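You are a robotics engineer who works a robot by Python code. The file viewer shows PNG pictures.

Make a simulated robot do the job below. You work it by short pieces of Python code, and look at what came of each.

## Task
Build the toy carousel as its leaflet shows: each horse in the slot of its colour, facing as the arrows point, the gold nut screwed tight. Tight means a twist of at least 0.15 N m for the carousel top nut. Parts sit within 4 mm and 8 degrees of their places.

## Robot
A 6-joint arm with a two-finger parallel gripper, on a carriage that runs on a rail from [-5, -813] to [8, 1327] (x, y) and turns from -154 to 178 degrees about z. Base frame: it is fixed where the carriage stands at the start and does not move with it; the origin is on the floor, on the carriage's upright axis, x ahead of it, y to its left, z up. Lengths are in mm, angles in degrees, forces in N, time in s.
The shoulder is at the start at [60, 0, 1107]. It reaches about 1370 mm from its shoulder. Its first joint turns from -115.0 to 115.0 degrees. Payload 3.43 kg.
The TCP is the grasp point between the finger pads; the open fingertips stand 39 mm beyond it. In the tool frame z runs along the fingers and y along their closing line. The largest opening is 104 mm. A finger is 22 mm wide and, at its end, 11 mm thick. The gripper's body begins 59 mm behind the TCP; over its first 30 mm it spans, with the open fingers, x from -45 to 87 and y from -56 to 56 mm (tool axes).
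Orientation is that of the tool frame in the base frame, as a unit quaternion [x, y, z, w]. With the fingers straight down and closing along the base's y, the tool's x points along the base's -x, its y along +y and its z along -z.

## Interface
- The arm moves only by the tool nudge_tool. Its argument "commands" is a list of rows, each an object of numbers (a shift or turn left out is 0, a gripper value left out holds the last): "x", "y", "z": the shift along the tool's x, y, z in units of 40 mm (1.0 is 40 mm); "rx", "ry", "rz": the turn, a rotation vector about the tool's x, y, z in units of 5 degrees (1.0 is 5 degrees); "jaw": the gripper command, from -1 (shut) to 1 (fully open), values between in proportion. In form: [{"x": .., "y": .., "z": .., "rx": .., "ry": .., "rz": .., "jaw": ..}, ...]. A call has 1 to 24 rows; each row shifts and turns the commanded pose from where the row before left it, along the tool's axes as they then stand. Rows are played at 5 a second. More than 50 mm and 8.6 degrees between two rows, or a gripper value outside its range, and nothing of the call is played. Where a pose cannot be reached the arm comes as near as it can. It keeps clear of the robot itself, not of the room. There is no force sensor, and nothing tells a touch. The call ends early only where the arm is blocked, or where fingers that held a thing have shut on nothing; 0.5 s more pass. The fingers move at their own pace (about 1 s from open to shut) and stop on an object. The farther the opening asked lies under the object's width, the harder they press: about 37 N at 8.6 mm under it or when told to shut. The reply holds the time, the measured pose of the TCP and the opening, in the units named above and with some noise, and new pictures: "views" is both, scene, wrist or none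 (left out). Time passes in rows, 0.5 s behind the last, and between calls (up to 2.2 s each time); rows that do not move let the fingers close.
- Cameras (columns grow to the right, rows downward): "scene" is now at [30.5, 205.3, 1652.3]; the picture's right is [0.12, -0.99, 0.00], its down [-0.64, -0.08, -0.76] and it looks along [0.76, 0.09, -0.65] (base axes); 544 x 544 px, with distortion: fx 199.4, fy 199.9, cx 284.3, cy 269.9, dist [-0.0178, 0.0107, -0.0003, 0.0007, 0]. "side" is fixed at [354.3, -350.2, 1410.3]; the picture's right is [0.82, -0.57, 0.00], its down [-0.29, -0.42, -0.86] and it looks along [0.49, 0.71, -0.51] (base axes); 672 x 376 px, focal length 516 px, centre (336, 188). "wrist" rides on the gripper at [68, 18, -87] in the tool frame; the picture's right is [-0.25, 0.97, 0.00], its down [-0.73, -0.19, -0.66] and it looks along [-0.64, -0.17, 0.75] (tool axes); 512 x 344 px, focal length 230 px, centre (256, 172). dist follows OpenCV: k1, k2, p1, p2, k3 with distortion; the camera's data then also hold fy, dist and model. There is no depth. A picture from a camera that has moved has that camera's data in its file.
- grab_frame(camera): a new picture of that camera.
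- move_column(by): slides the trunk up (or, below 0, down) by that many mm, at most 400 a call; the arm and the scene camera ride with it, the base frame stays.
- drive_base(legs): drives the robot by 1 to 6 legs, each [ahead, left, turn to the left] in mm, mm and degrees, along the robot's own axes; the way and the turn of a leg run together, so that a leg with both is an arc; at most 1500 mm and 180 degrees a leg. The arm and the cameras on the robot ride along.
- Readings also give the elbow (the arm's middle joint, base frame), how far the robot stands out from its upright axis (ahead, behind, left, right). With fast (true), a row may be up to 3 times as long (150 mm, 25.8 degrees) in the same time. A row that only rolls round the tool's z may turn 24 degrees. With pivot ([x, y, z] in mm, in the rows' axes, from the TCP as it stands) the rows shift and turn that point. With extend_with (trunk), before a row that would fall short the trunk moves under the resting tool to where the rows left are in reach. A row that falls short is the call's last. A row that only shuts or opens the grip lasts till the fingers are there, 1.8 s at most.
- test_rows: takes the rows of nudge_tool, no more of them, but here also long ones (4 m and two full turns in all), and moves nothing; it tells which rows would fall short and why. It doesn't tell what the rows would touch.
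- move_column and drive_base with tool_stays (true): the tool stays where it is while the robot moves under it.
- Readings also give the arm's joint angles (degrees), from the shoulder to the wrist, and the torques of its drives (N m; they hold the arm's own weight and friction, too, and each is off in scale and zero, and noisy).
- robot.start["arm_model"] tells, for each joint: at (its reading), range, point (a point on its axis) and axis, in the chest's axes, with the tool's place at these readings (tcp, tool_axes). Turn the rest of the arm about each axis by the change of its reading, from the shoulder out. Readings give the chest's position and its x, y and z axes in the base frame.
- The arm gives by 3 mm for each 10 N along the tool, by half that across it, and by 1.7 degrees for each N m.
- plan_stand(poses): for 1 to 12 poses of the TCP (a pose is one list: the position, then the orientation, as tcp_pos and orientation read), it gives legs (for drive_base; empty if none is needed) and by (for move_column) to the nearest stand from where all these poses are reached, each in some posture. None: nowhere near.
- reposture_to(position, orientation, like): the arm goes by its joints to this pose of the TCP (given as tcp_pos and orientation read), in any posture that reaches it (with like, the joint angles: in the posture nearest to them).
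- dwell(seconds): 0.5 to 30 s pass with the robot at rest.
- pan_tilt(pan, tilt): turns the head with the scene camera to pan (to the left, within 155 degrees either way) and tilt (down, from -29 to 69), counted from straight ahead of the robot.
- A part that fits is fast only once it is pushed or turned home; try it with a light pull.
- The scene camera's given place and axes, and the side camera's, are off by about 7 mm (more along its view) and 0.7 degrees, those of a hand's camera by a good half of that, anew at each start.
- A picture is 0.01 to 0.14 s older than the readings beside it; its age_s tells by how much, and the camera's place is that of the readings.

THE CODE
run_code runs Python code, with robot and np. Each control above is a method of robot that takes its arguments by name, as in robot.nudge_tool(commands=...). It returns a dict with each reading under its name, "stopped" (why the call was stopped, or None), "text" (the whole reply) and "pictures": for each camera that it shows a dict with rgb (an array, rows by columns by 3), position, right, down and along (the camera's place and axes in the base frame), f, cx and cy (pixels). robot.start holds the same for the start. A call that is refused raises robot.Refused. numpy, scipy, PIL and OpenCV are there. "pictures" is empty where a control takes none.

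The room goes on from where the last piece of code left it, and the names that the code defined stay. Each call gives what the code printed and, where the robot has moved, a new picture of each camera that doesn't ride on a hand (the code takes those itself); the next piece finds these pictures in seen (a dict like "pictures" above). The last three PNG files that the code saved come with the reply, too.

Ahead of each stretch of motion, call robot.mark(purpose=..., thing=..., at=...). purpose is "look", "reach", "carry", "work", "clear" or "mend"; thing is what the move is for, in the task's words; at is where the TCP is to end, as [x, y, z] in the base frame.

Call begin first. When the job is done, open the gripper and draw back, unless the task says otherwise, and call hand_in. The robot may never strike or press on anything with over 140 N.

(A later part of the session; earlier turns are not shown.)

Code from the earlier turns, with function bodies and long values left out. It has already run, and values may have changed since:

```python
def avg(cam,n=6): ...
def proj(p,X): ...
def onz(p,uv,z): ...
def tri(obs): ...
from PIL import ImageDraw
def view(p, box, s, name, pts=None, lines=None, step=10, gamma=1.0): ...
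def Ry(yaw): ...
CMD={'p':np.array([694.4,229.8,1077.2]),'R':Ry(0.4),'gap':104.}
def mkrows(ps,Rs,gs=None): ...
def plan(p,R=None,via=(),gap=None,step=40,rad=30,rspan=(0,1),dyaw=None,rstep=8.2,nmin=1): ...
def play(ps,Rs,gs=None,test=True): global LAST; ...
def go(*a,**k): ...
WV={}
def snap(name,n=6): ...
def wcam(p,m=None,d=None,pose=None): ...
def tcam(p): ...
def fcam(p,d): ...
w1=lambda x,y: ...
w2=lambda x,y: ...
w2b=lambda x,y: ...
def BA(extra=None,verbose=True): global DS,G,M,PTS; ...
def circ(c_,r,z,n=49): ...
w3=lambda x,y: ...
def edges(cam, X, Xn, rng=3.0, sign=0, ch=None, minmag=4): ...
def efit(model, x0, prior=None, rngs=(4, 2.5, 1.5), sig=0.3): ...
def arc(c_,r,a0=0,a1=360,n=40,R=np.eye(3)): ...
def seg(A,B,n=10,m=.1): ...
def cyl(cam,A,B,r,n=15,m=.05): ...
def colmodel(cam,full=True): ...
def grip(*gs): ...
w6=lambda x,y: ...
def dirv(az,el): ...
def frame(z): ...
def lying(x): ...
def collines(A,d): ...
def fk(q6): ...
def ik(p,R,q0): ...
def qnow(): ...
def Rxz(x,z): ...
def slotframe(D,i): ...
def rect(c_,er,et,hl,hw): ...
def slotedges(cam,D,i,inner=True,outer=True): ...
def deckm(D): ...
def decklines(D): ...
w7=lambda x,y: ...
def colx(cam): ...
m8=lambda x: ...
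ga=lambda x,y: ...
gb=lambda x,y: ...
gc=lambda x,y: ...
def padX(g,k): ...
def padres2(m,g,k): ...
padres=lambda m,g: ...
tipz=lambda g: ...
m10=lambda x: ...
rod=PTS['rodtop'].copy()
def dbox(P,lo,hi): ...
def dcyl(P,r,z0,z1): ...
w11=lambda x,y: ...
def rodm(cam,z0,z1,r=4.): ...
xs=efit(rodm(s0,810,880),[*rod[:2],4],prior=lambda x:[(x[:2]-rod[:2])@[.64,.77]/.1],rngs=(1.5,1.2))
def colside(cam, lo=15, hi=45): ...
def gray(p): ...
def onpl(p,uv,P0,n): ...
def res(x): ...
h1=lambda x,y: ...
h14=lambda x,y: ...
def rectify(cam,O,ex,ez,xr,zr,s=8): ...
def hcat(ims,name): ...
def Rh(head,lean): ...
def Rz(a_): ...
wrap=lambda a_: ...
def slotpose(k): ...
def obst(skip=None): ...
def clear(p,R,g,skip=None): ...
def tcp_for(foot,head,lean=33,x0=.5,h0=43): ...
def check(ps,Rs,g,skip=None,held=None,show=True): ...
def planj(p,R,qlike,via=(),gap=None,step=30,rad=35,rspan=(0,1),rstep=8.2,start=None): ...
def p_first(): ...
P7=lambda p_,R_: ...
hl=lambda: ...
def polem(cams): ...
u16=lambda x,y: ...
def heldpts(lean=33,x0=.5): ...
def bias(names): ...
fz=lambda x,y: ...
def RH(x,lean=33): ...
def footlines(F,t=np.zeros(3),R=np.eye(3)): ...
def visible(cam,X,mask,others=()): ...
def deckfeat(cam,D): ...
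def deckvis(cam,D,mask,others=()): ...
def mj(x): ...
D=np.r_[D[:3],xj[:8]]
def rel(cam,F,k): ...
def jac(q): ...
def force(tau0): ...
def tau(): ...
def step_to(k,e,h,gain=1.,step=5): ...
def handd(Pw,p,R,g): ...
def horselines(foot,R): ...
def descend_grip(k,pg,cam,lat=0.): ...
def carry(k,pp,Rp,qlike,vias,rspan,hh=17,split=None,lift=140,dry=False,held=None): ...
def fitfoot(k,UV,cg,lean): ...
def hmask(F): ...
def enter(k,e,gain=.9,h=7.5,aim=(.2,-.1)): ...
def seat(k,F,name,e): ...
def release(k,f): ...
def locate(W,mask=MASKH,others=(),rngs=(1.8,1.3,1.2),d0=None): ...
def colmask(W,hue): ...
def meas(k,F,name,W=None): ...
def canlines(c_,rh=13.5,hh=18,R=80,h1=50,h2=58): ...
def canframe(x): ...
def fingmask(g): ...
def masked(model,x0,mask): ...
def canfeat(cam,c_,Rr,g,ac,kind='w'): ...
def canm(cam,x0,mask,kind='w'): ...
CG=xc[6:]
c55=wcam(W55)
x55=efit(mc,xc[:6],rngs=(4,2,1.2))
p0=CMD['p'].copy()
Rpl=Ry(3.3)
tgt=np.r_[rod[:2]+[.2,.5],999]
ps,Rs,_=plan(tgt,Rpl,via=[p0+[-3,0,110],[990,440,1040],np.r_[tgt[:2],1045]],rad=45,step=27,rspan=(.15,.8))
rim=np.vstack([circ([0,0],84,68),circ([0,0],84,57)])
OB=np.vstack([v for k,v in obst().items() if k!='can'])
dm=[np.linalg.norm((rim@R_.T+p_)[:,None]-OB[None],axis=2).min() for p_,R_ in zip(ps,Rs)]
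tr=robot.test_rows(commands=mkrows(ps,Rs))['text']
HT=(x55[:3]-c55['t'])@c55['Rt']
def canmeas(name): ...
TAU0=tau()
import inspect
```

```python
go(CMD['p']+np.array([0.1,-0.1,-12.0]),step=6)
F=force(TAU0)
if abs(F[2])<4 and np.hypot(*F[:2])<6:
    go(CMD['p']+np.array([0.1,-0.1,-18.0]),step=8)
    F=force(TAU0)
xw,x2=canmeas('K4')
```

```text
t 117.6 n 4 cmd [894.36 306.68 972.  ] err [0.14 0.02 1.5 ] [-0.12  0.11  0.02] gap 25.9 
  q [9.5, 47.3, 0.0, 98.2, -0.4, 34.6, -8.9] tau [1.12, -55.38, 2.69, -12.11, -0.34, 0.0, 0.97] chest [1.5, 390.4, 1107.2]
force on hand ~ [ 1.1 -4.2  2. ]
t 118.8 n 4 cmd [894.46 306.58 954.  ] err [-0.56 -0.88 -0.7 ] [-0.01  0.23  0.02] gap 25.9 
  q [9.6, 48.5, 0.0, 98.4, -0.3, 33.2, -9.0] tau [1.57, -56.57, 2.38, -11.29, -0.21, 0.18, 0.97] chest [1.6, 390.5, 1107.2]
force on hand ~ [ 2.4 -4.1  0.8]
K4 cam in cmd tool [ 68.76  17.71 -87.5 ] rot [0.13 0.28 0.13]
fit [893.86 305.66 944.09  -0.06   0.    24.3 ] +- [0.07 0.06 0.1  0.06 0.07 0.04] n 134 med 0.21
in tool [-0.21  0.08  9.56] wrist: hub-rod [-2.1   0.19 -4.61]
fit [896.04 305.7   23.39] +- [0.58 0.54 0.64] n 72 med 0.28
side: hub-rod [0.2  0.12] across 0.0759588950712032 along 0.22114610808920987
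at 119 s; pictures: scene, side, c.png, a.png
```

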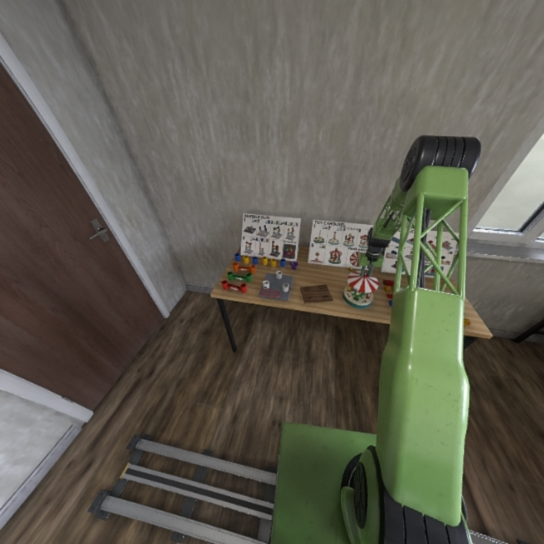

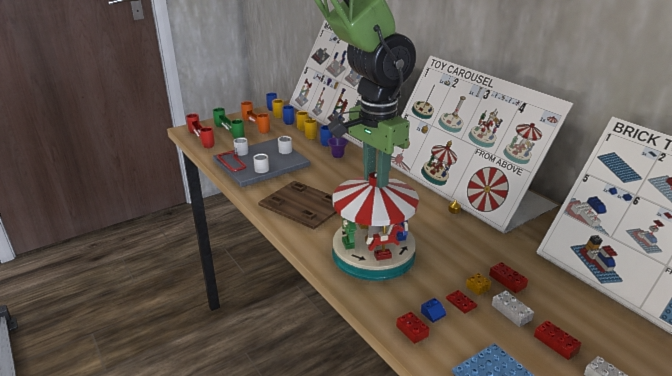

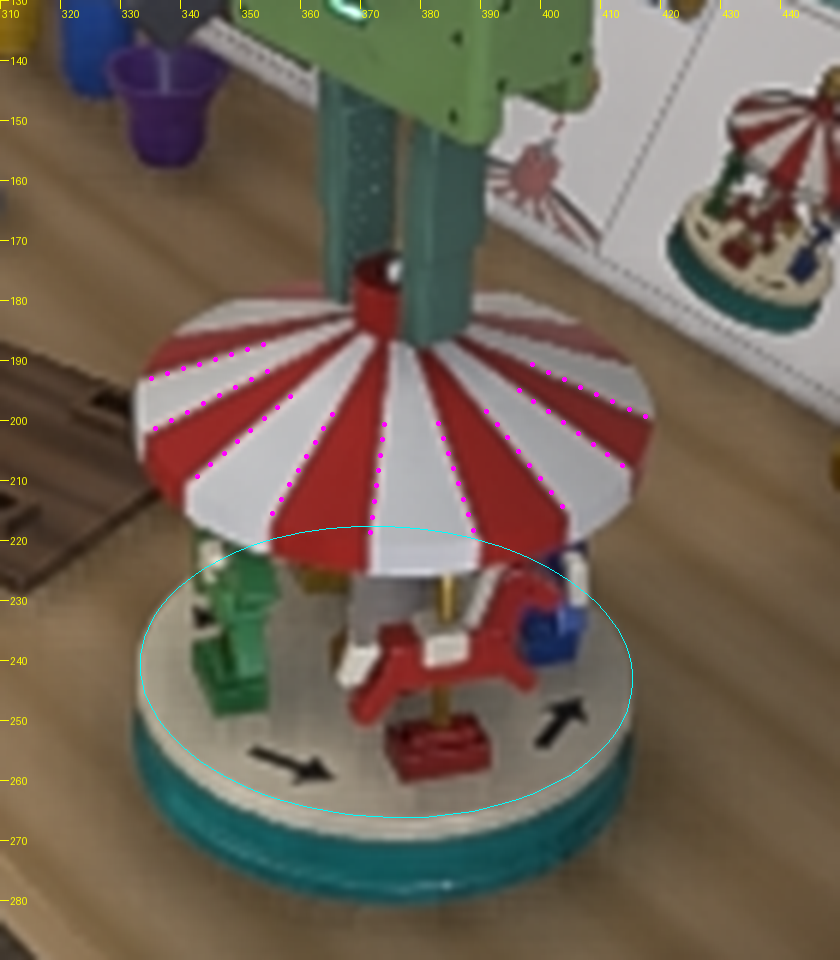

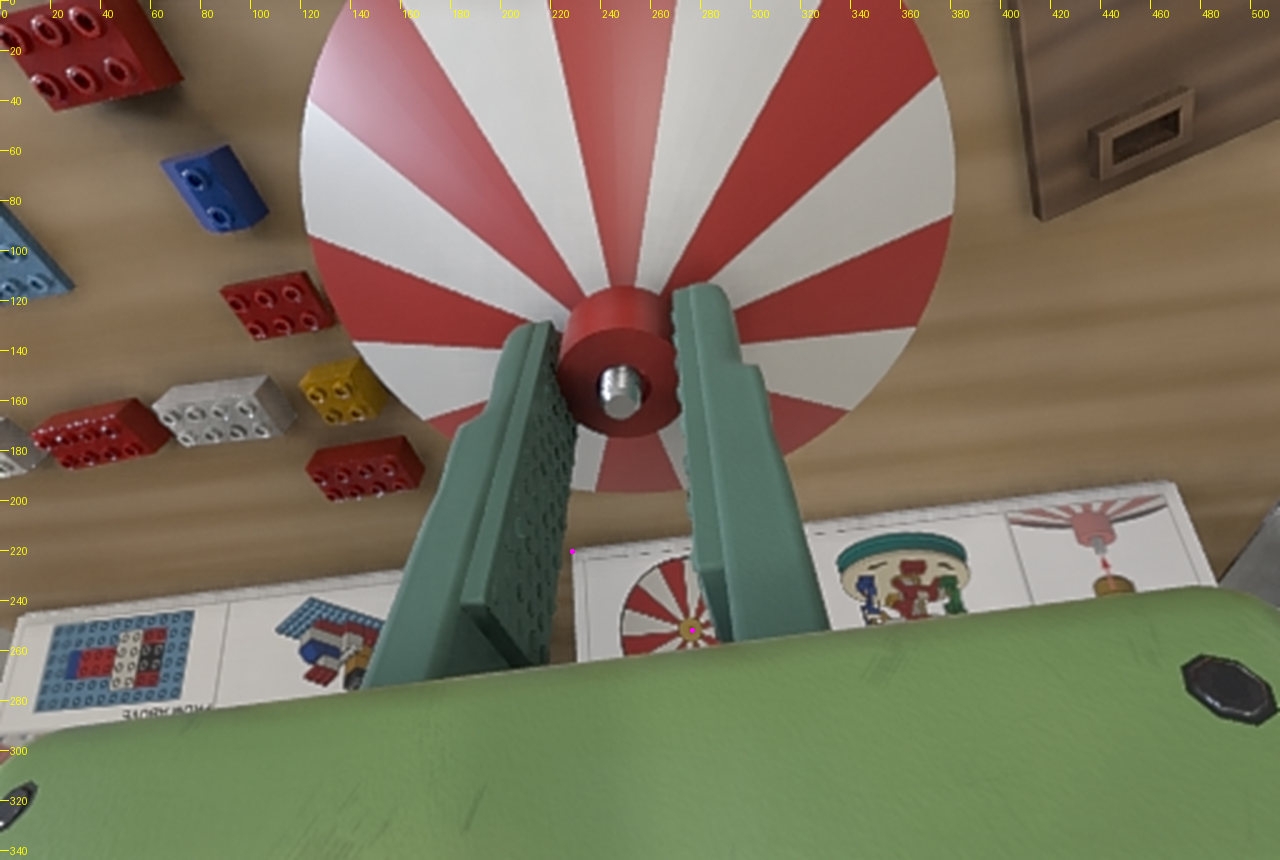

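```python
TAU1=tau()
go(CMD['p']+np.array([0.4,-0.6,-8.5]),step=4)
force(TAU0);force(TAU1)
xw,x2=canmeas('K5')
```

```text
t 119.9 n 4 cmd [894.86 305.98 945.5 ] err [ 1.14 -1.28  2.4 ] [ 0.11  0.23 -0.09] gap 25.9 
  q [9.7, 49.0, 0.0, 98.4, 0.2, 32.8, -9.6] tau [5.76, -54.3, 2.7, -10.68, -0.8, -0.49, 1.0] chest [1.4, 390.6, 1107.3]
force on hand ~ [0.7 1.1 4.7]
force on hand ~ [-1.7  5.2  4. ]
K5 cam in cmd tool [ 68.38  17.29 -89.9 ] rot [-0.17  0.28  0.06]
fit [895.3  304.99 938.29   0.23  -0.01  24.36] +- [0.07 0.06 0.1  0.06 0.07 0.04] n 137 med 0.22
in tool [-0.21  0.1   9.56] wrist: hub-rod [ -0.67  -0.49 -10.41]
fit [895.43 304.61  23.75] +- [0.55 0.52 0.61] n 72 med 0.28
side: hub-rod [-0.42 -0.96] across 0.29461218629061936 along -1.0085042294850104
at 120 s; pictures: scene, side, c.png, a.png
```

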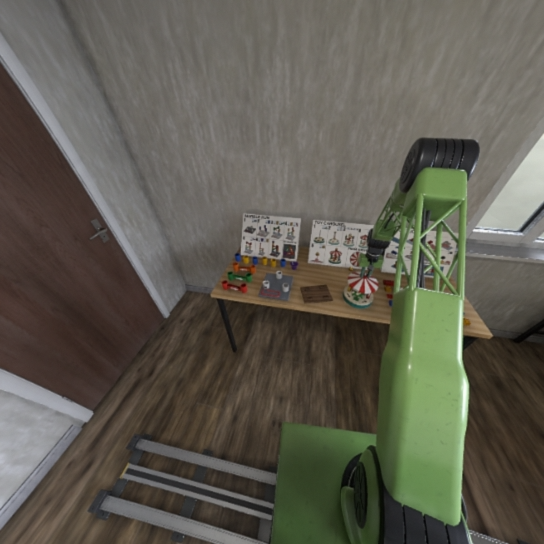

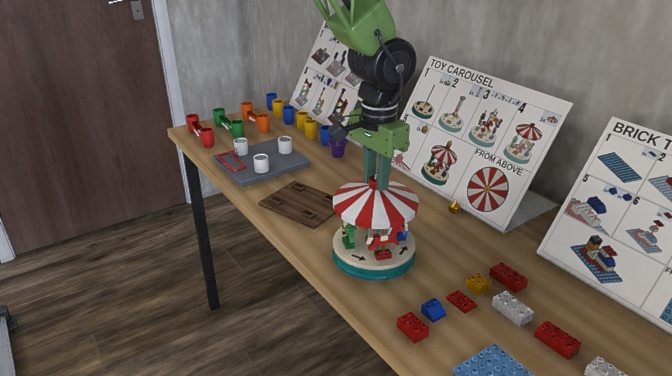

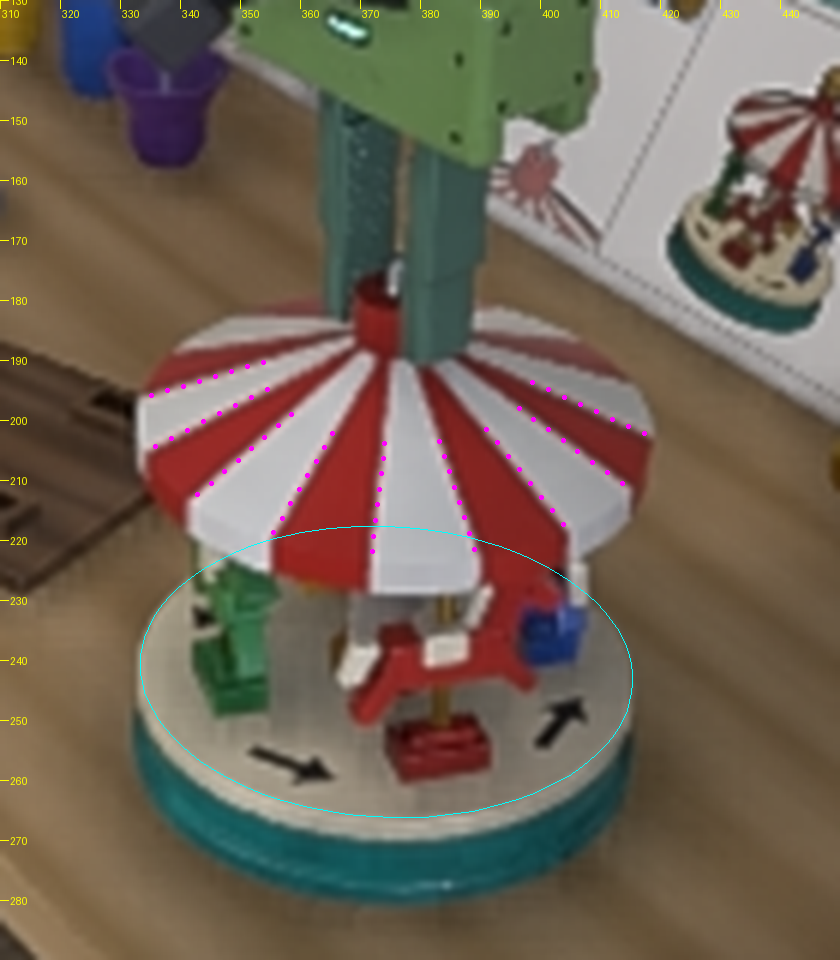

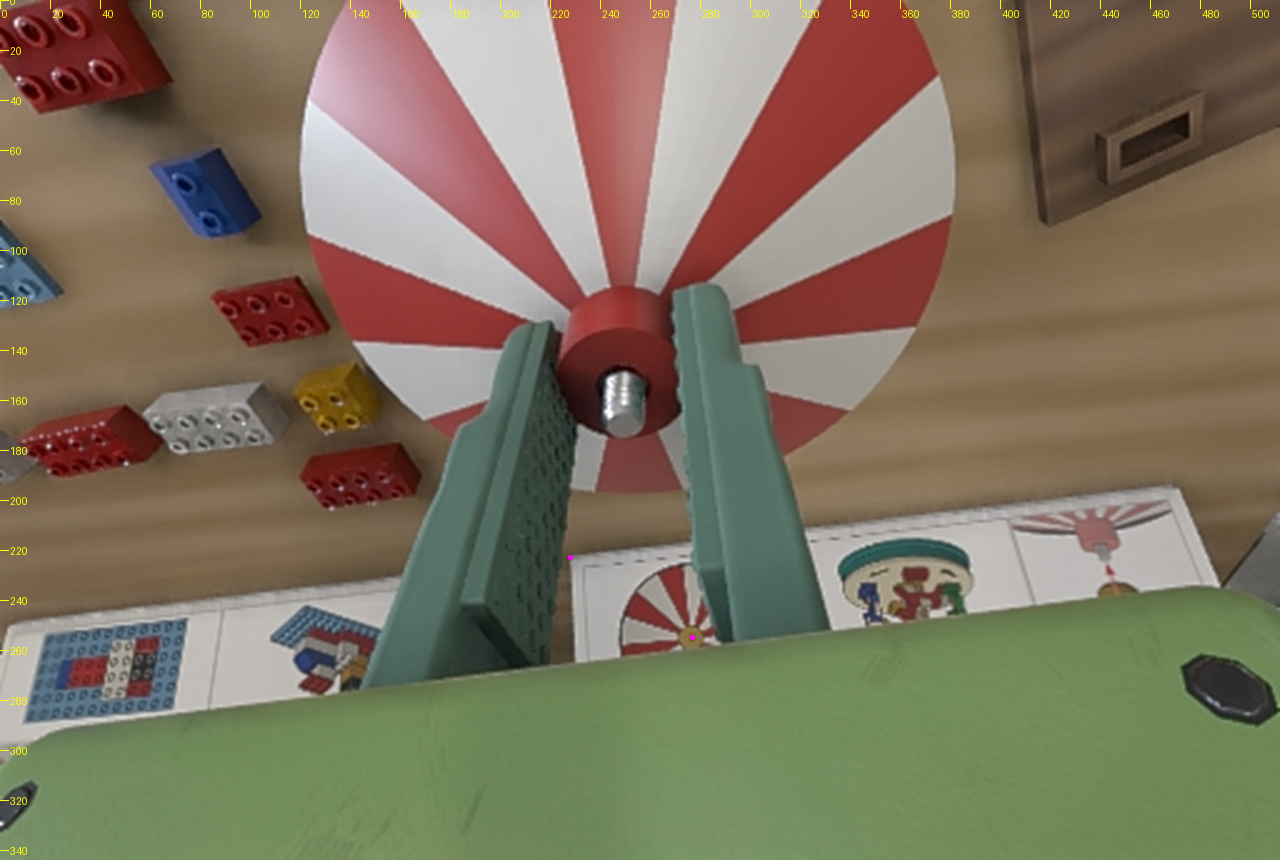

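```python
print(list(WV.keys()))
print(PTS)
N0=np.array([1146,323,776.])
for k,W in WV.items():
    try:
        c=wcam(W); uv=proj(c,N0[None])[0] if np.ndim(proj(c,N0[None]))>1 else proj(c,N0)
        print(k,np.round(uv), np.linalg.norm(c['position']-N0).round(), W['tcp'], W['gap'])
    except Exception as e: print(k,e)
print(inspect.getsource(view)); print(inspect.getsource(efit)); 
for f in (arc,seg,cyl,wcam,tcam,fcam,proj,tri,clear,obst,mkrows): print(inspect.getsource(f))
```

```text
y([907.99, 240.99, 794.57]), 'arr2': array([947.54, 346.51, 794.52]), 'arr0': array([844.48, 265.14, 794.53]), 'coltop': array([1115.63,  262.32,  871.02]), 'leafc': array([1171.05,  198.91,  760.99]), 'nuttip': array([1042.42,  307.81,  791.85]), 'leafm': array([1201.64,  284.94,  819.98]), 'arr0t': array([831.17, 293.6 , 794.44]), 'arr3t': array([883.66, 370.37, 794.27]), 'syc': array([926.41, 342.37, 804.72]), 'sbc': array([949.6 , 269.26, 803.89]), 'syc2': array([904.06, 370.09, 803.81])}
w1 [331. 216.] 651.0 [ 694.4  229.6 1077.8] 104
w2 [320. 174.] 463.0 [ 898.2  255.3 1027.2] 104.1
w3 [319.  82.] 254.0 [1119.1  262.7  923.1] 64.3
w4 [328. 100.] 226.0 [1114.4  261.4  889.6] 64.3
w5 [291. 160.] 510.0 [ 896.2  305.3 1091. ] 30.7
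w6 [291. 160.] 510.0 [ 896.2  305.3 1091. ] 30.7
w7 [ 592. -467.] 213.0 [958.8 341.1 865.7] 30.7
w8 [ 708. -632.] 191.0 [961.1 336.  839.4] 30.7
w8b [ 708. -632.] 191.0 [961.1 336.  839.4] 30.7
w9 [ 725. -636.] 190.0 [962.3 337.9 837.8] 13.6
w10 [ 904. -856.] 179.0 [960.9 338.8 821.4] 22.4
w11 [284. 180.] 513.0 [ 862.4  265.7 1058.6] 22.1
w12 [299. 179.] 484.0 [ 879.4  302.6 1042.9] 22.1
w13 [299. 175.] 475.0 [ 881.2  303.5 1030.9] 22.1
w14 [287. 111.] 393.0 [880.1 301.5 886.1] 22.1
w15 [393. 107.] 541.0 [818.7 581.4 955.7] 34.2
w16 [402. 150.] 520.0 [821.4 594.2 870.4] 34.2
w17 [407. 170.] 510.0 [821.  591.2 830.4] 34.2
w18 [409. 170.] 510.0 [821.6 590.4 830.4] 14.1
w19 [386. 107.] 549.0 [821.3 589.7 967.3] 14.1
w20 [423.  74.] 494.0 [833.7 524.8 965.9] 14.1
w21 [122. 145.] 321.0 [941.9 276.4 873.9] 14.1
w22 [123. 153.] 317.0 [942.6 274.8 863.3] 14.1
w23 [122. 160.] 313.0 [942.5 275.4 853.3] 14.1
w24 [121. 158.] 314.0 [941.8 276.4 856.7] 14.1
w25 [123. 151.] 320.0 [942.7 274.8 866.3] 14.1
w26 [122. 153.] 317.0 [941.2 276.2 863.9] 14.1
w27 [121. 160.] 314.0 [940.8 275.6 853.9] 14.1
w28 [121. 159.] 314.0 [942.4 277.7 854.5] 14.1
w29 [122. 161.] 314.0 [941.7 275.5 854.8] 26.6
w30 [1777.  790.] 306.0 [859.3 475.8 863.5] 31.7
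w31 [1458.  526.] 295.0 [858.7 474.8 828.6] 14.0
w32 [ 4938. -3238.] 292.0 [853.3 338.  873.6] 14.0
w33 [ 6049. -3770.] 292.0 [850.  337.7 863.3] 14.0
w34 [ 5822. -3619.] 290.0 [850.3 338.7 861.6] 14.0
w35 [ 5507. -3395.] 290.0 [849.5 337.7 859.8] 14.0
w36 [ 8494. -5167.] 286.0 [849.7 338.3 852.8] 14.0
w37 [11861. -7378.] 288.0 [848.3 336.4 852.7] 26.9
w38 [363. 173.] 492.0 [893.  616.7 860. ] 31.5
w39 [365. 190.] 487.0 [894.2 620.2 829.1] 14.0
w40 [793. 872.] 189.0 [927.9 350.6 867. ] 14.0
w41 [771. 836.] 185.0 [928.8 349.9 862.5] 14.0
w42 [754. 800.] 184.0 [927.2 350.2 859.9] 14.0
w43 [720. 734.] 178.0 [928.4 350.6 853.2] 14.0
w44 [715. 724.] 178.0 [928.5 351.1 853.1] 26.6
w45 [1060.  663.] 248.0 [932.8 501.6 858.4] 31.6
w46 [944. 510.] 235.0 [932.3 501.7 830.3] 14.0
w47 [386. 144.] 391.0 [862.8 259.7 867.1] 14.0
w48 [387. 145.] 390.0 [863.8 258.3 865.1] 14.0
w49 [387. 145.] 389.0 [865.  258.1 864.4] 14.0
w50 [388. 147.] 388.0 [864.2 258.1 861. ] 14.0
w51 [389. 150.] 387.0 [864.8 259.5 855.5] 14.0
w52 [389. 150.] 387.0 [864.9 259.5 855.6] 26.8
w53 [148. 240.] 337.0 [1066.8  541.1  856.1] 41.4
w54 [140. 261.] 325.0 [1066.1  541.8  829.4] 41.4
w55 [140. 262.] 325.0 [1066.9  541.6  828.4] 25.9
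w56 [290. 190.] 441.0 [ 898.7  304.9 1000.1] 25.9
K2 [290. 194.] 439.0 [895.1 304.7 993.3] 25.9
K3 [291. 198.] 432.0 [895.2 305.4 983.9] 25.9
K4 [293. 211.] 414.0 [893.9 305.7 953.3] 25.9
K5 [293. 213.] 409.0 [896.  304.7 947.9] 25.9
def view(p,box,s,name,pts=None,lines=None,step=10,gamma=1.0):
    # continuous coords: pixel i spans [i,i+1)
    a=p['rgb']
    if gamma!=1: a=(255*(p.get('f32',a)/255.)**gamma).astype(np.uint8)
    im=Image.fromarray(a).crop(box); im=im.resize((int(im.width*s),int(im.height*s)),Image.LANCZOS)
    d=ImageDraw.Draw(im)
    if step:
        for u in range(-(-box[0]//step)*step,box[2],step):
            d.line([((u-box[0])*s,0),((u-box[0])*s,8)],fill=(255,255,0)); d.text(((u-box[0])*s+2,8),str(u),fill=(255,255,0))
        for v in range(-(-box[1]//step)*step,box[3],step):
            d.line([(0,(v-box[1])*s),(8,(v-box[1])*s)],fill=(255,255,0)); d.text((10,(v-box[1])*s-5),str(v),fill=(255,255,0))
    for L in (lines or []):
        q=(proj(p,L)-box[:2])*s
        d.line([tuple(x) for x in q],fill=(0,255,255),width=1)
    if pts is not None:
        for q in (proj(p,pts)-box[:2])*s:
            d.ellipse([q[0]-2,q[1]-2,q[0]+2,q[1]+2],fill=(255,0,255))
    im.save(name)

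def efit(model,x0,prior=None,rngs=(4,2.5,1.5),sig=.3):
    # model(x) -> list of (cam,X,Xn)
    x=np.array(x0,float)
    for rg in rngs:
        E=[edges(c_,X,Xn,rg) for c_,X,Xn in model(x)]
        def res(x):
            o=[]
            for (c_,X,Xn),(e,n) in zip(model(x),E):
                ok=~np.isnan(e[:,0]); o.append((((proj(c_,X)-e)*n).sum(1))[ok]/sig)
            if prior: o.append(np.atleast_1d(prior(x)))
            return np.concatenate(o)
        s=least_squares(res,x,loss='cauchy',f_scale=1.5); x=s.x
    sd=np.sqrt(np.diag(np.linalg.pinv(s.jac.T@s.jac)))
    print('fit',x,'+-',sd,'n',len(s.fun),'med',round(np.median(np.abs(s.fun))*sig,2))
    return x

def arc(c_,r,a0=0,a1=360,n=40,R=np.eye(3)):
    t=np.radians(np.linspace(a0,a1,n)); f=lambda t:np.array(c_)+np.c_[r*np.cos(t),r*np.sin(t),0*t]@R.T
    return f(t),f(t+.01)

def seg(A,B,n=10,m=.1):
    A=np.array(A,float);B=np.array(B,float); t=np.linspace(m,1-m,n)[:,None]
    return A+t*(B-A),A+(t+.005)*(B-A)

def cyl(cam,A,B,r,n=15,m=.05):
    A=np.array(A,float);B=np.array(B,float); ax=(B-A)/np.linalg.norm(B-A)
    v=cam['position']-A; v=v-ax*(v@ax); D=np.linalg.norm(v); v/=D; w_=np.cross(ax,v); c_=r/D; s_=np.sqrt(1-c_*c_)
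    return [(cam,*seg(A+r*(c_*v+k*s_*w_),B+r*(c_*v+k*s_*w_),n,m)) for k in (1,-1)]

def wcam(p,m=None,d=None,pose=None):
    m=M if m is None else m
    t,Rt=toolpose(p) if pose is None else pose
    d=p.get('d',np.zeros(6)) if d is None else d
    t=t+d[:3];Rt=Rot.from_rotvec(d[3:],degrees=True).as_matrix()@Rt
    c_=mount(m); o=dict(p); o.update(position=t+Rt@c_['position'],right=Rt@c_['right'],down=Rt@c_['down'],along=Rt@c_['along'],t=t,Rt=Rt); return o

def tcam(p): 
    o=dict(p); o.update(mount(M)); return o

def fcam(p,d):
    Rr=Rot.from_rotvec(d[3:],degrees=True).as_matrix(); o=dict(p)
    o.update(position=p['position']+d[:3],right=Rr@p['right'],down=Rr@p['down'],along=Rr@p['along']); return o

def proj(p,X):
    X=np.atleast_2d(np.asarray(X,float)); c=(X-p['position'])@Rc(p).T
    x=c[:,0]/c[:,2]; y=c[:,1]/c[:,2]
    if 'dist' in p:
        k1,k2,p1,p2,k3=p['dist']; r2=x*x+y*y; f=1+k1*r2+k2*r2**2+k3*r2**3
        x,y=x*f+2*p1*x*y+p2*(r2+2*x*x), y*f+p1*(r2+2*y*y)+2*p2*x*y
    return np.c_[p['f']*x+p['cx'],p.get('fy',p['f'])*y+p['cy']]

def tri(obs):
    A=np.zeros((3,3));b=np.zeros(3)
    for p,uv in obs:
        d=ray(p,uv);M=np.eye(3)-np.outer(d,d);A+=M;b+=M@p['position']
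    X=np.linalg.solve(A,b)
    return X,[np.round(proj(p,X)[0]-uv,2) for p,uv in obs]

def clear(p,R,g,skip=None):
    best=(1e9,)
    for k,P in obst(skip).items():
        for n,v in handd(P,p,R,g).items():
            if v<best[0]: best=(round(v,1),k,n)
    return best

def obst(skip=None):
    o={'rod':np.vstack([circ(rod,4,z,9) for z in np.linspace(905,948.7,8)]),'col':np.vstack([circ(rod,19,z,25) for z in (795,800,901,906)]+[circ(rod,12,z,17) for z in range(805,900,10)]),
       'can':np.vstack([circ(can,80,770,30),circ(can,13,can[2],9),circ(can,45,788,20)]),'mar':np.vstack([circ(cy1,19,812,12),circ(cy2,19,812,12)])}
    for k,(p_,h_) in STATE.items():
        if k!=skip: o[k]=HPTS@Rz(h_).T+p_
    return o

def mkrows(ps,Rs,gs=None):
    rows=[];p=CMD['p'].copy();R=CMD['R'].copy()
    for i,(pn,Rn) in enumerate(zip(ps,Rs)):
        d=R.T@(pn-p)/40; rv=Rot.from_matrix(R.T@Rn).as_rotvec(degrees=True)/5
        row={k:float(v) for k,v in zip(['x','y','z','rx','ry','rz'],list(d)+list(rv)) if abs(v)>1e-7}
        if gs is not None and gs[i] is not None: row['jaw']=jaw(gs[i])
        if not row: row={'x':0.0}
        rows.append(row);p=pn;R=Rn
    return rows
at 120 s; pictures: none, as the robot has not moved
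```

```python
from PIL import Image
Snow=fcam(avg('side',12),DS)
cams={'w14':wcam(WV['w14']),'w21':wcam(WV['w21']),'w24':wcam(WV['w24']),'w29':wcam(WV['w29']),'w47':wcam(WV['w47']),'w52':wcam(WV['w52']),'w53':wcam(WV['w53']),'w54':wcam(WV['w54']),'w55':wcam(WV['w55']),'w38':wcam(WV['w38']),'w16':wcam(WV['w16']),'side':Snow}
def sheet(cams,C,h=20,s=10,pts=None,lines=None,name='a.png',nc=4,gamma=.8):
    ims=[]
    for k,c in cams.items():
        uv=proj(c,C)[0].round().astype(int); box=(int(uv[0]-h),int(uv[1]-h),int(uv[0]+h),int(uv[1]+h))
        view(c,box,s,'t.png',pts=pts,lines=lines,gamma=gamma); im=Image.open('t.png').copy(); ImageDraw.Draw(im).text((30,30),k,fill=(255,255,255)); ims.append(im)
    w_=ims[0].width; out=Image.new('RGB',(w_*nc,w_*(-(-len(ims)//nc))))
    for i,im in enumerate(ims): out.paste(im,((i%nc)*w_,(i//nc)*w_))
    import os; os.remove('t.png'); out.save(name)
sheet(cams,N0,pts=[[1146,323,792]],lines=[circ([1146,323,0],14,761)])
```

```text
at 120 s; pictures: a.png
```

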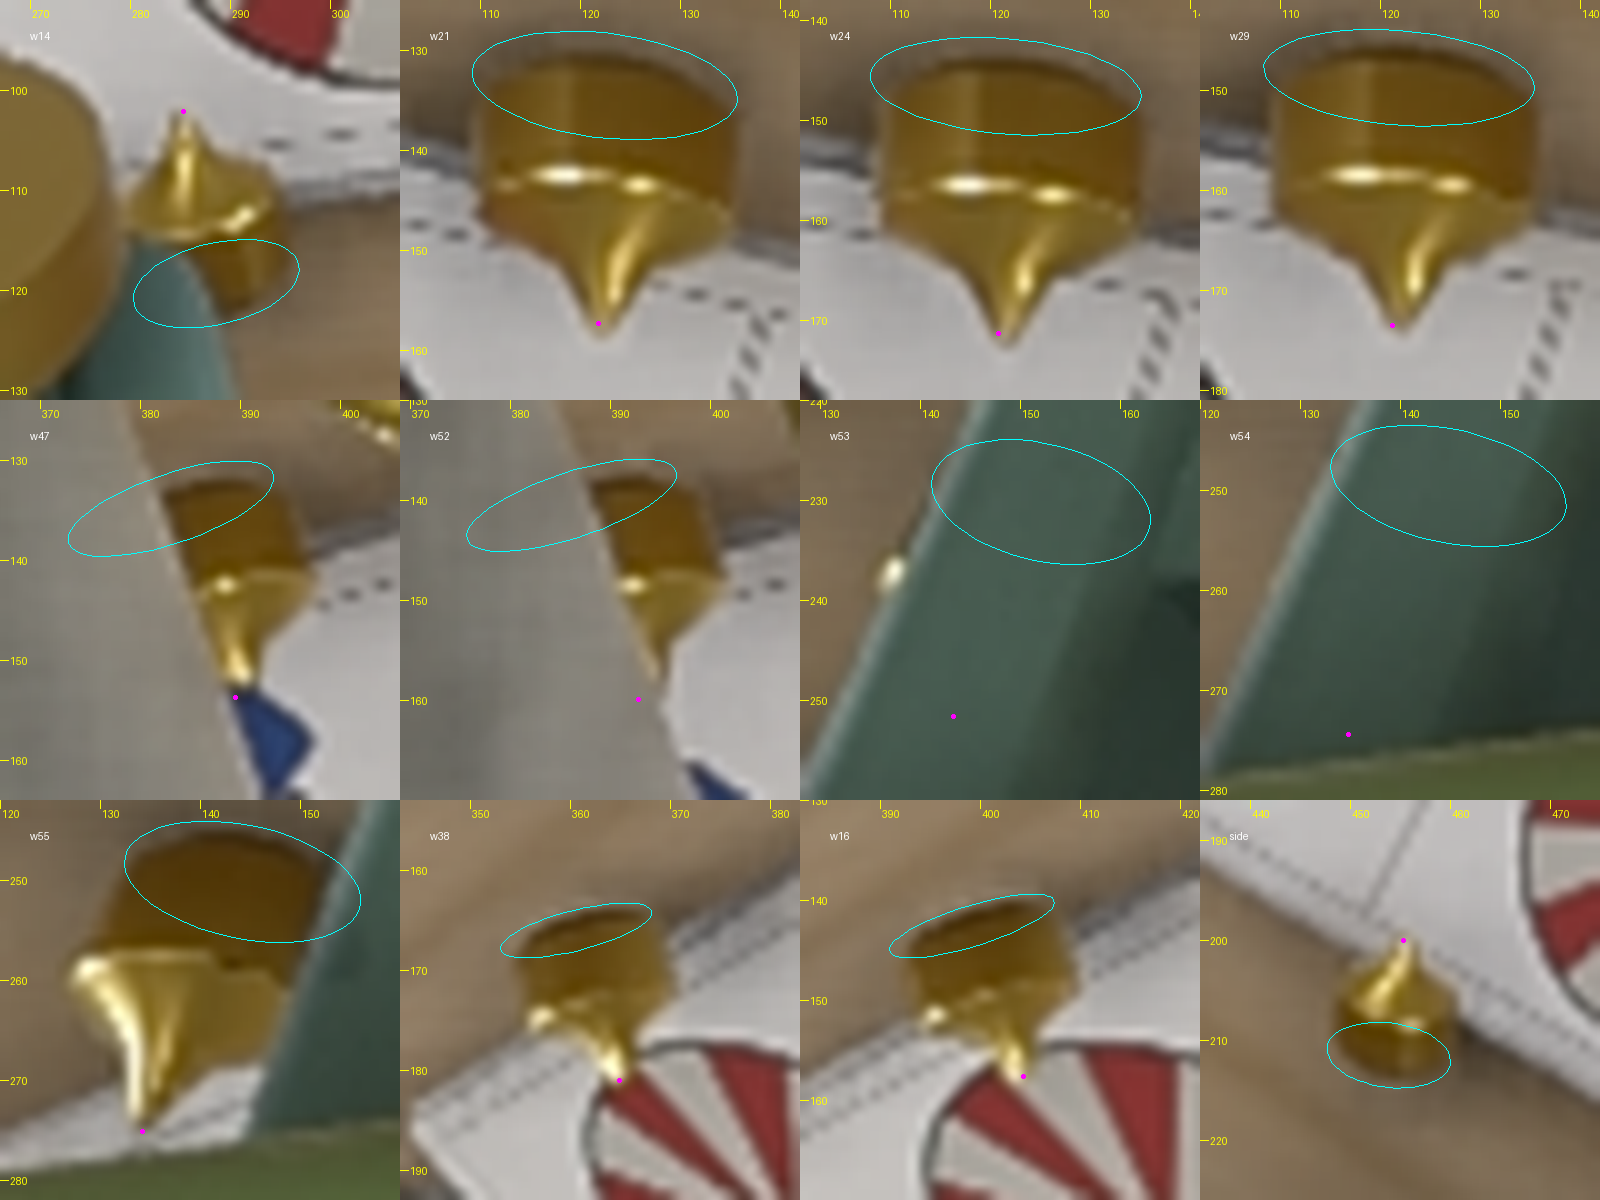

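```python
print(CG)
# rod top in tool frame while seated (for later use)
Wk=WV['K5']; tc=tcam(Wk)
view(tc,(215,115,285,185),12,'b.png',lines=[circ([0,0,0],4,-0.85),circ([0,0,0],13,9.56)],step=5)
p_save=CMD['p'].copy()
p1=CMD['p']+[0.3,-0.3,2.3]
CMD['p']=p1
ps,Rs,gs=plan(np.array([1146,323,815.]),Ry(0),via=[[895.2,305.7,1005],[1060,317,990],[1146,323,880]],rad=35,rspan=(.2,.8))
CMD['p']=p_save
print(np.round(ps,0))
t=robot.test_rows(commands=mkrows([p1]+ps,[CMD['R']]+Rs)); print(t['text'])
```

```text
[13.84 17.18 83.36 47.47]
[[ 895.  306.  966.]
 [ 906.  306. 1000.]
 [ 943.  309. 1001.]
 [ 980.  311.  997.]
 [1017.  314.  994.]
 [1053.  317.  986.]
 [1081.  318.  963.]
 [1104.  320.  933.]
 [1127.  322.  904.]
 [1143.  323.  871.]
 [1146.  323.  834.]
 [1146.  323.  815.]]
every row is in reach
at 120 s; pictures: scene, side, b.png
```

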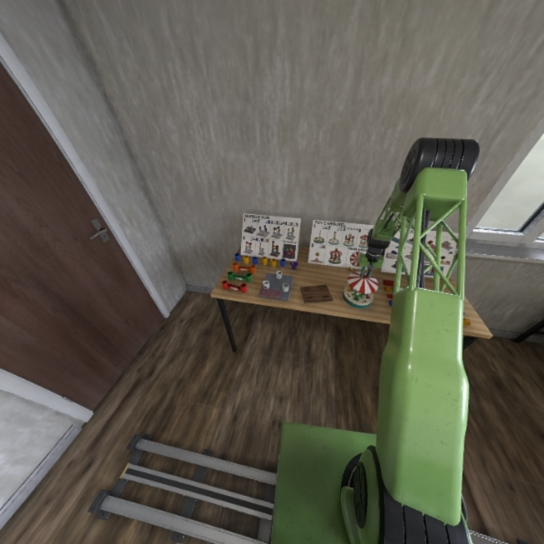

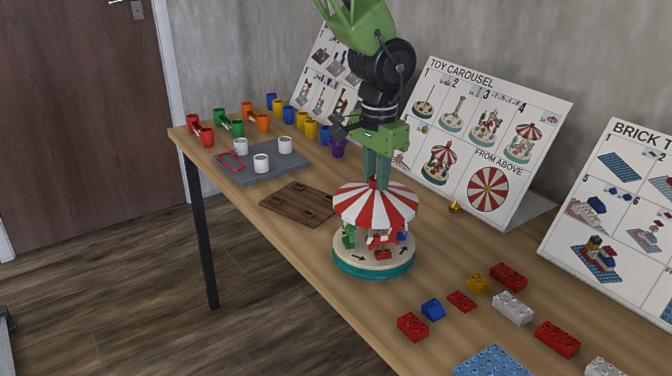

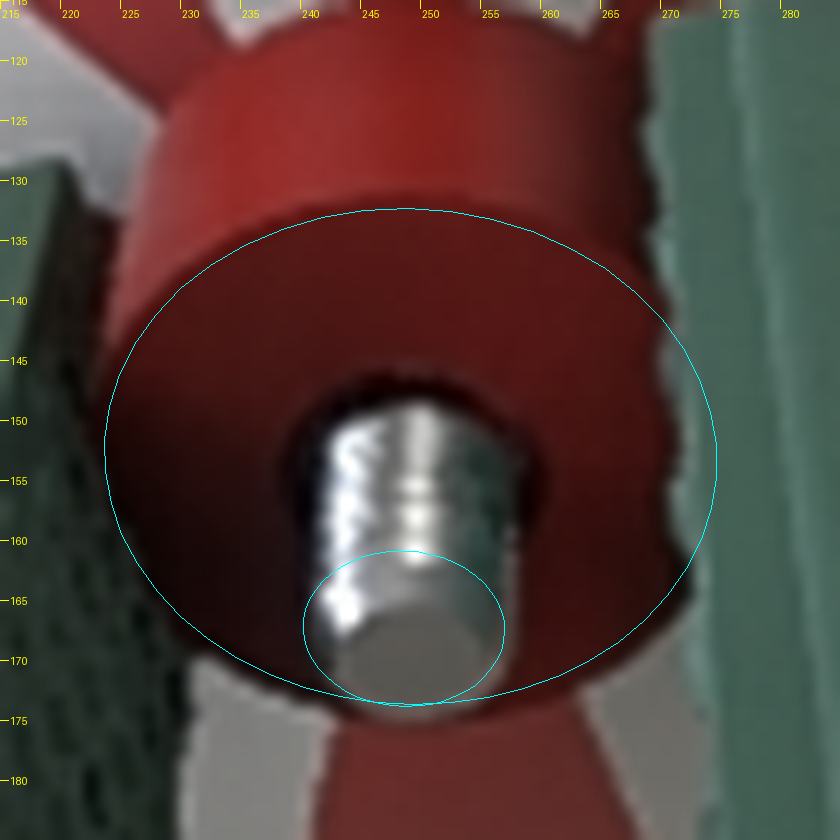

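```python
robot.mark(purpose='clear',thing='carousel canopy',at=[895.2,305.7,1000])
play([p1,p1],[CMD['R']]*2,[34,40])
W=snap('K6',4)
robot.mark(purpose='reach',thing='gold nut',at=[1146,323,790])
ps,Rs,gs=plan(np.array([1146,323,818.]),Ry(0),via=[[895.2,305.7,1008],[1060,317,993],[1146,323,885]],rad=30,rspan=(.2,.8))
play(ps,Rs,gs)
W=snap('N1',8); c=wcam(W)
view(c,(0,0,512,344),2.5,'a.png',step=20,gamma=.8)
uv=proj(c,N0)[0].round().astype(int); print(uv)
view(c,(uv[0]-40,uv[1]-40,uv[0]+40,uv[1]+40),11,'b.png',pts=[[1146,323,792]],lines=[circ([1146,323,0],14,761),circ([1146,323,0],14,776)],step=5,gamma=.75)
view(wcam(WV['K6']),(0,0,512,344),2.5,'c.png',step=20,gamma=.8)
```

```text
t 120.6 n 2 cmd [895.16 305.68 947.8 ] err [ 0.74 -1.08  0.  ] [ 0.23  0.12 -0.09] gap 39.9 
  q [9.7, 48.9, 0.0, 98.4, 0.2, 32.8, -9.7] tau [3.47, -57.68, 2.09, -12.03, -0.68, -0.35, 0.86] chest [1.6, 390.6, 1107.2]
K6 cam in cmd tool [ 68.68  17.4  -87.5 ] rot [-0.18  0.27  0.06]
t 123.5 n 12 cmd [1146.  323.  818.] err [-0.9 -0.9  0.3] [0.   0.34 0.34] gap 39.9 
  q [7.4, 74.4, 0.0, 49.1, 0.0, 56.8, -4.1] tau [3.59, -73.07, 2.53, -15.98, -0.65, -0.19, 0.96] chest [1.5, 390.6, 1107.2]
N1 cam in cmd tool [ 70.3  16.8 -87.2] rot [-0.05  0.38 -0.21]
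[253 126]
at 123 s; pictures: scene, side, a.png, b.png, c.png
```

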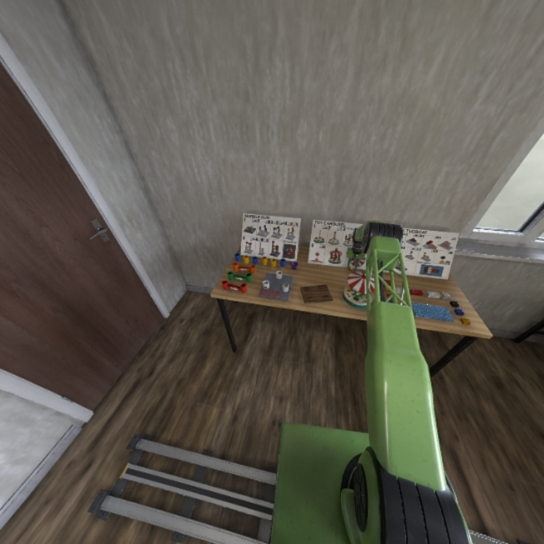

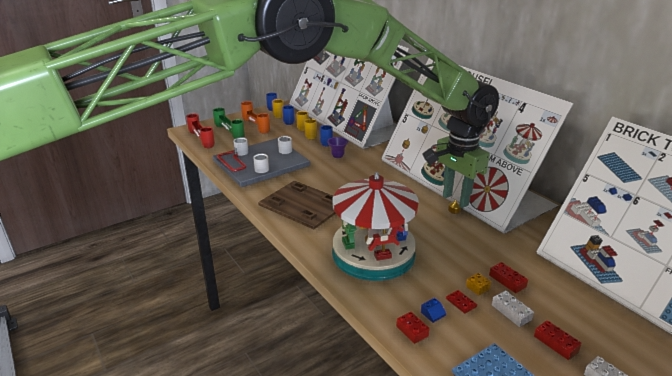

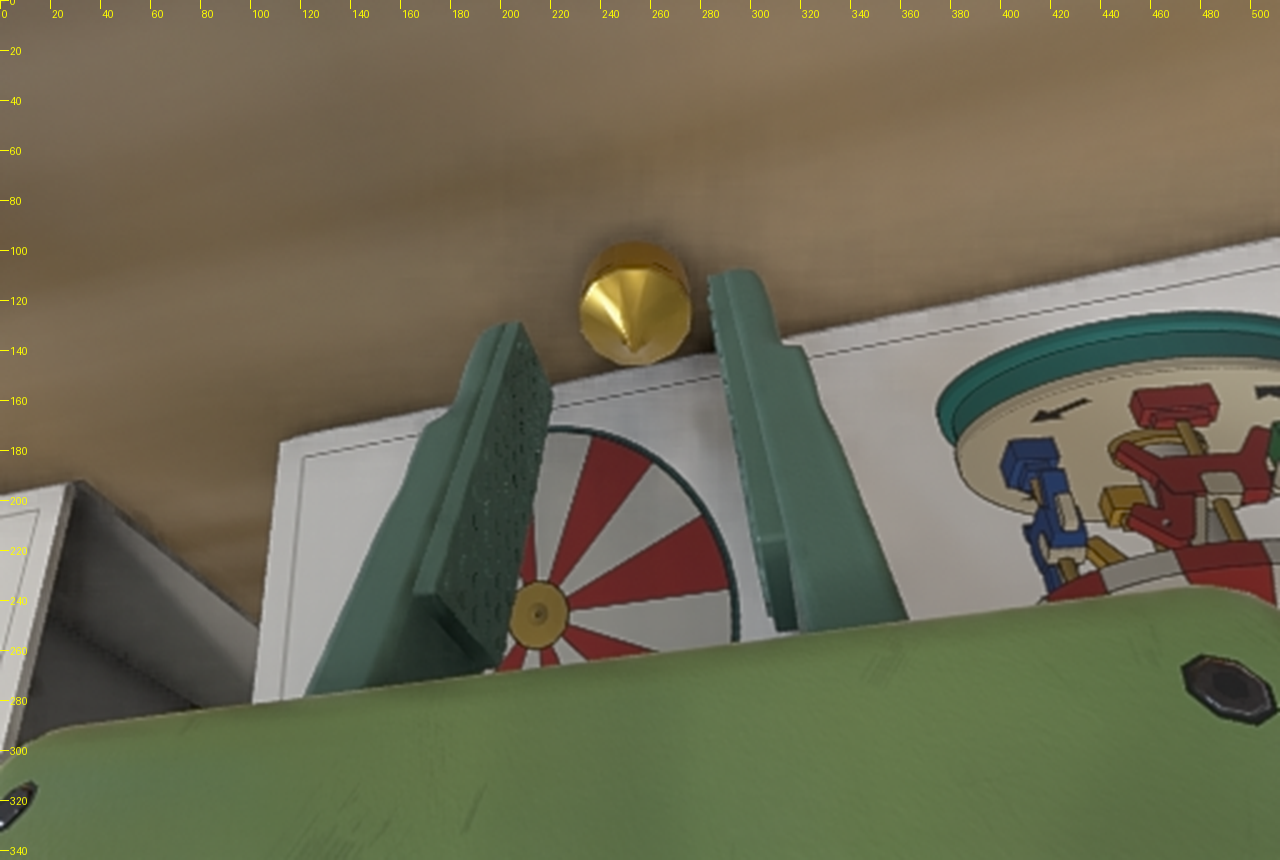

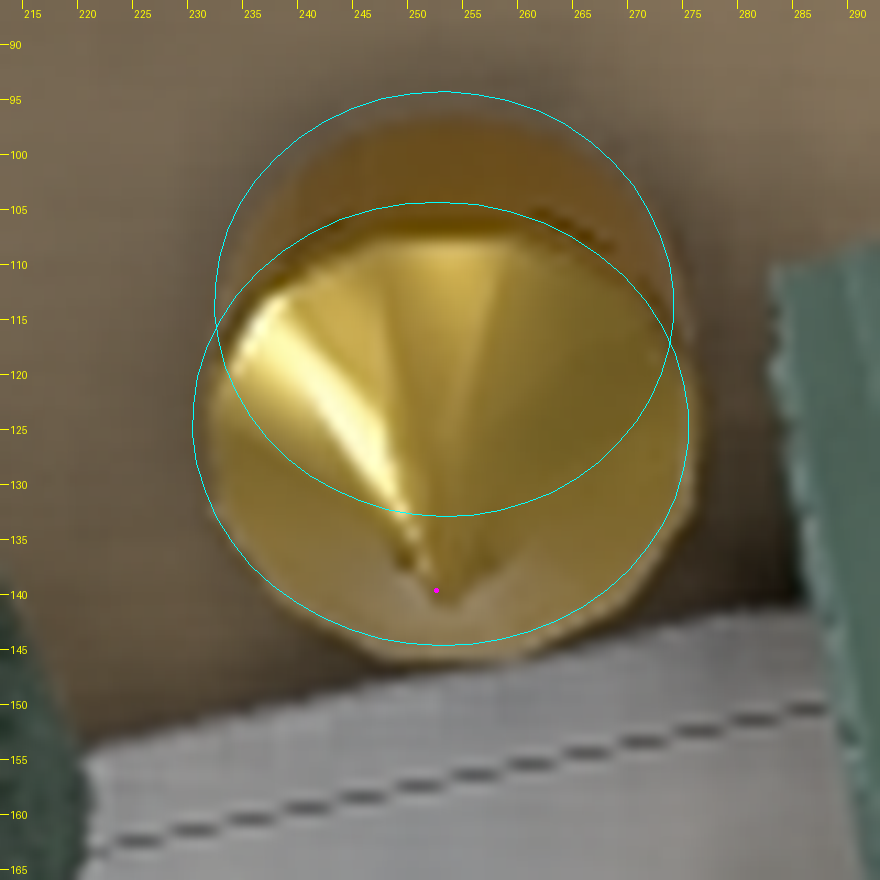

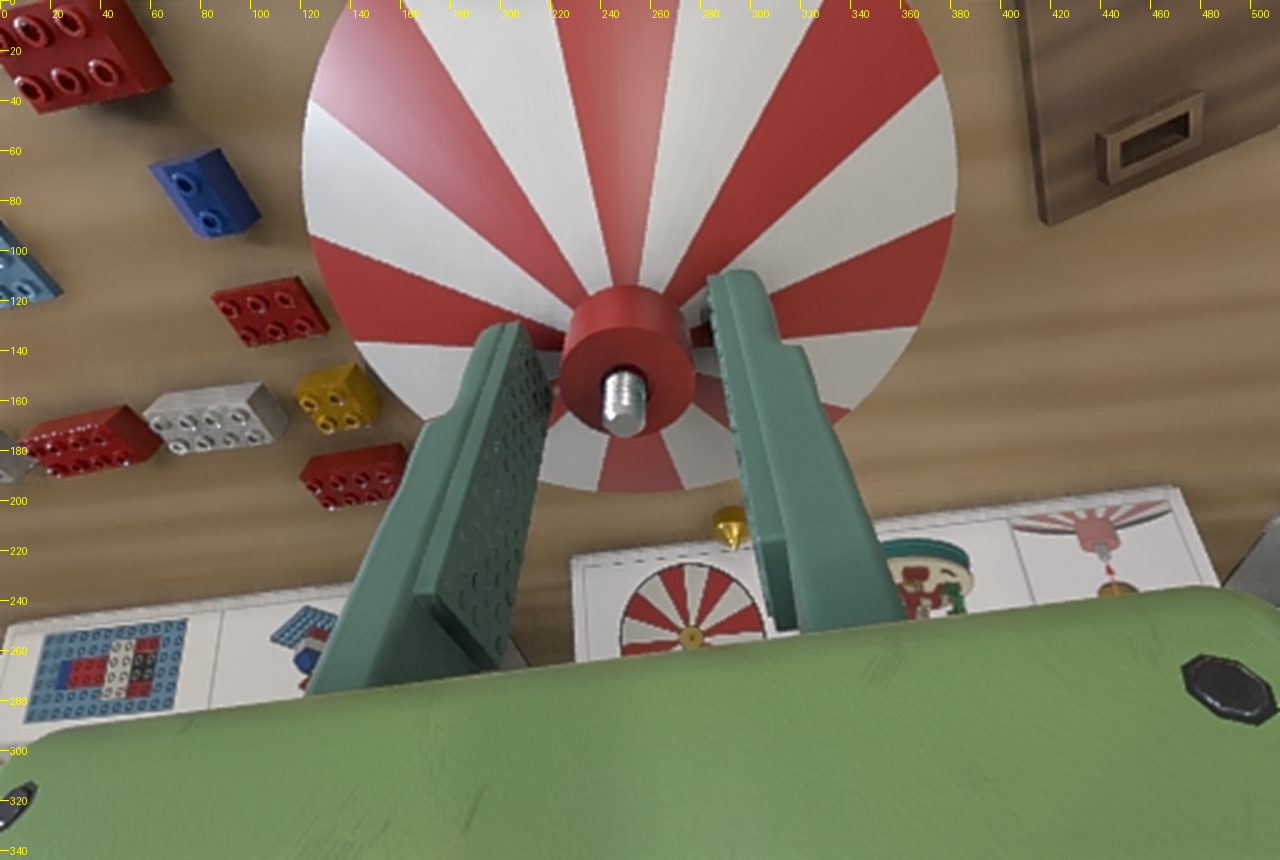

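```python
cN=wcam(WV['N1'])
def gon(c,r,ph,n=12,R=np.eye(3)):
    t=np.radians(ph+np.arange(n+1)*360/n); return np.array(c,float)+np.c_[r*np.cos(t),r*np.sin(t),0*t]@R.T
tipX,e=tri([(cN,(253.3,141.2)),(cams['w21'],(122.1,158.7)),(cams['w24'],(121.4,172.8)),(cams['w29'],(121.9,174.4)),(cams['w55'],(133.7,275.3)),(cams['w14'],(285.4,101.8)),(Snow,(455.5,199.5))]); print(tipX,e)
def nutm(c,x):
    V=gon(x[:3],x[3],x[4]); return [(c,*seg(V[i],V[i+1],7,.12)) for i in range(12)]
for z in (775,776,777,778,779):
    x0=np.r_[onz(cN,(254.3,126.3),z),14,0]
    xf=efit(lambda x:nutm(cN,np.r_[x[:2],z,x[2:]]),x0[[0,1,3,4]],rngs=(2,1.5,1.2))
V=gon([*xf[:2],z],xf[2],xf[3])
view(cN,(213,86,293,166),11,'b.png',pts=[tipX],lines=[V],step=5,gamma=.75)
for z in (791,792,793,794): print(onz(cN,(253.3,140.8),z))
```

```text
[1145.86  323.29  793.2 ] [array([-0.23, -0.64]), array([-0.02, -0.37]), array([-0.24, -0.46]), array([-0.38,  0.16]), array([0.14, 0.8 ]), array([-0.36, -0.24]), array([-0.23,  0.07])]
fit [1148.18  323.16   14.25    1.14] +- [0.05 0.04 0.03 0.93] n 84 med 0.17
fit [1147.64  323.31   14.14    1.13] +- [0.05 0.04 0.03 0.92] n 84 med 0.17
fit [1147.09  323.47   14.03    1.13] +- [0.05 0.04 0.03 0.92] n 84 med 0.17
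fit [1146.55  323.62   13.92    1.13] +- [0.05 0.04 0.03 0.92] n 84 med 0.17
fit [1146.    323.77   13.81    1.13] +- [0.05 0.04 0.03 0.92] n 84 med 0.17
[1147.4   322.99  791.  ]
[1146.79  323.16  792.  ]
[1146.17  323.34  793.  ]
[1145.55  323.52  794.  ]
at 123 s; pictures: b.png
```

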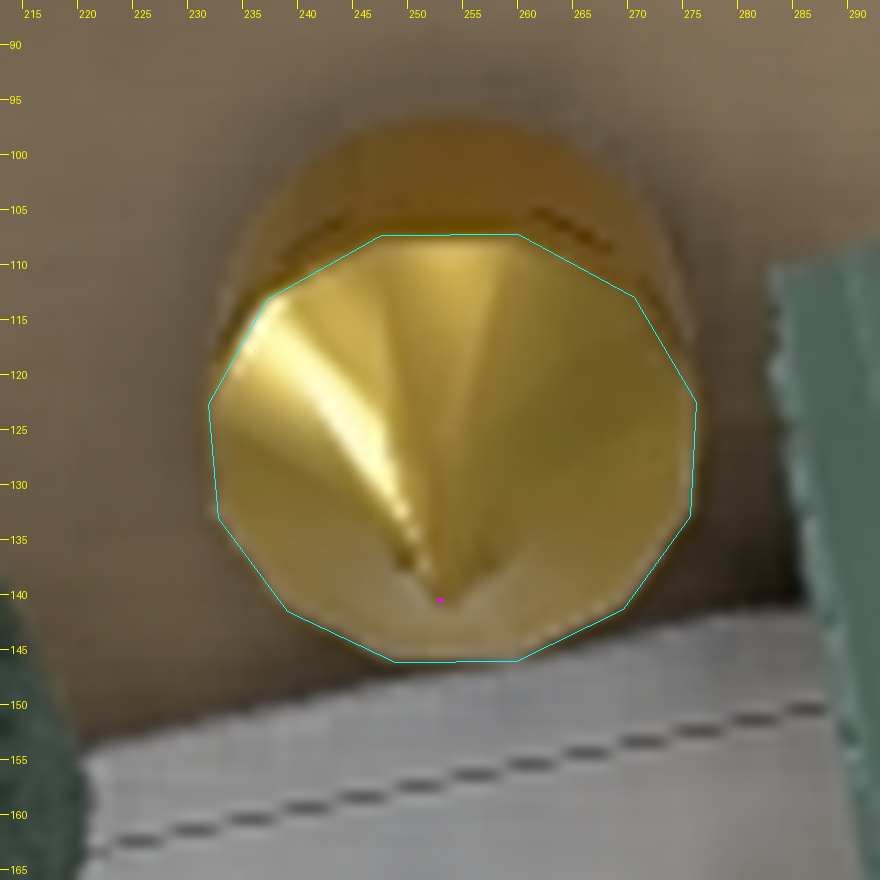

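```python
print(cN['t'],CMD['p'])
for uv in [(112,176.5),(165,165),(225,153),(320,134),(500,98)]: print(onz(cN,uv,761.5))
print(proj(cN,PTS['leafm']))
A_=onz(cN,(112,176.5),761.5);B_=onz(cN,(500,98),761.5);C_=PTS['leafm']; n_=np.cross(B_-A_,C_-A_); n_/=np.linalg.norm(n_); n_*=-np.sign(n_[0]); print(n_)
for yaw in (0,16,-14):
    R=Ry(yaw); cs=np.array([[-45,56,-59],[-45,-56,-59],[-11,34,27],[-11,-34,27]]); P=np.array([1146.5,323.5,790])+cs@R.T; print(yaw,((P-A_)@n_).round(1))
view(Snow,(410,110,510,230),8,'a.png',pts=[tipX,cN['t']])
```

```text
[1144.24  321.91  817.92] [1146.  323.  818.]
[1170.57  195.55  761.5 ]
[1170.27  244.22  761.5 ]
[1170.86  294.22  761.5 ]
[1171.69  365.18  761.5 ]
[1173.   477.6  761.5]
[[217.65 245.18]]
[-0.89  0.01  0.46]
0 [23.1 22.2 13.5 13. ]
16 [38.4 10.2 22.3  5.1]
-14 [12.1 35.4  6.5 20.6]
at 123 s; pictures: a.png
```

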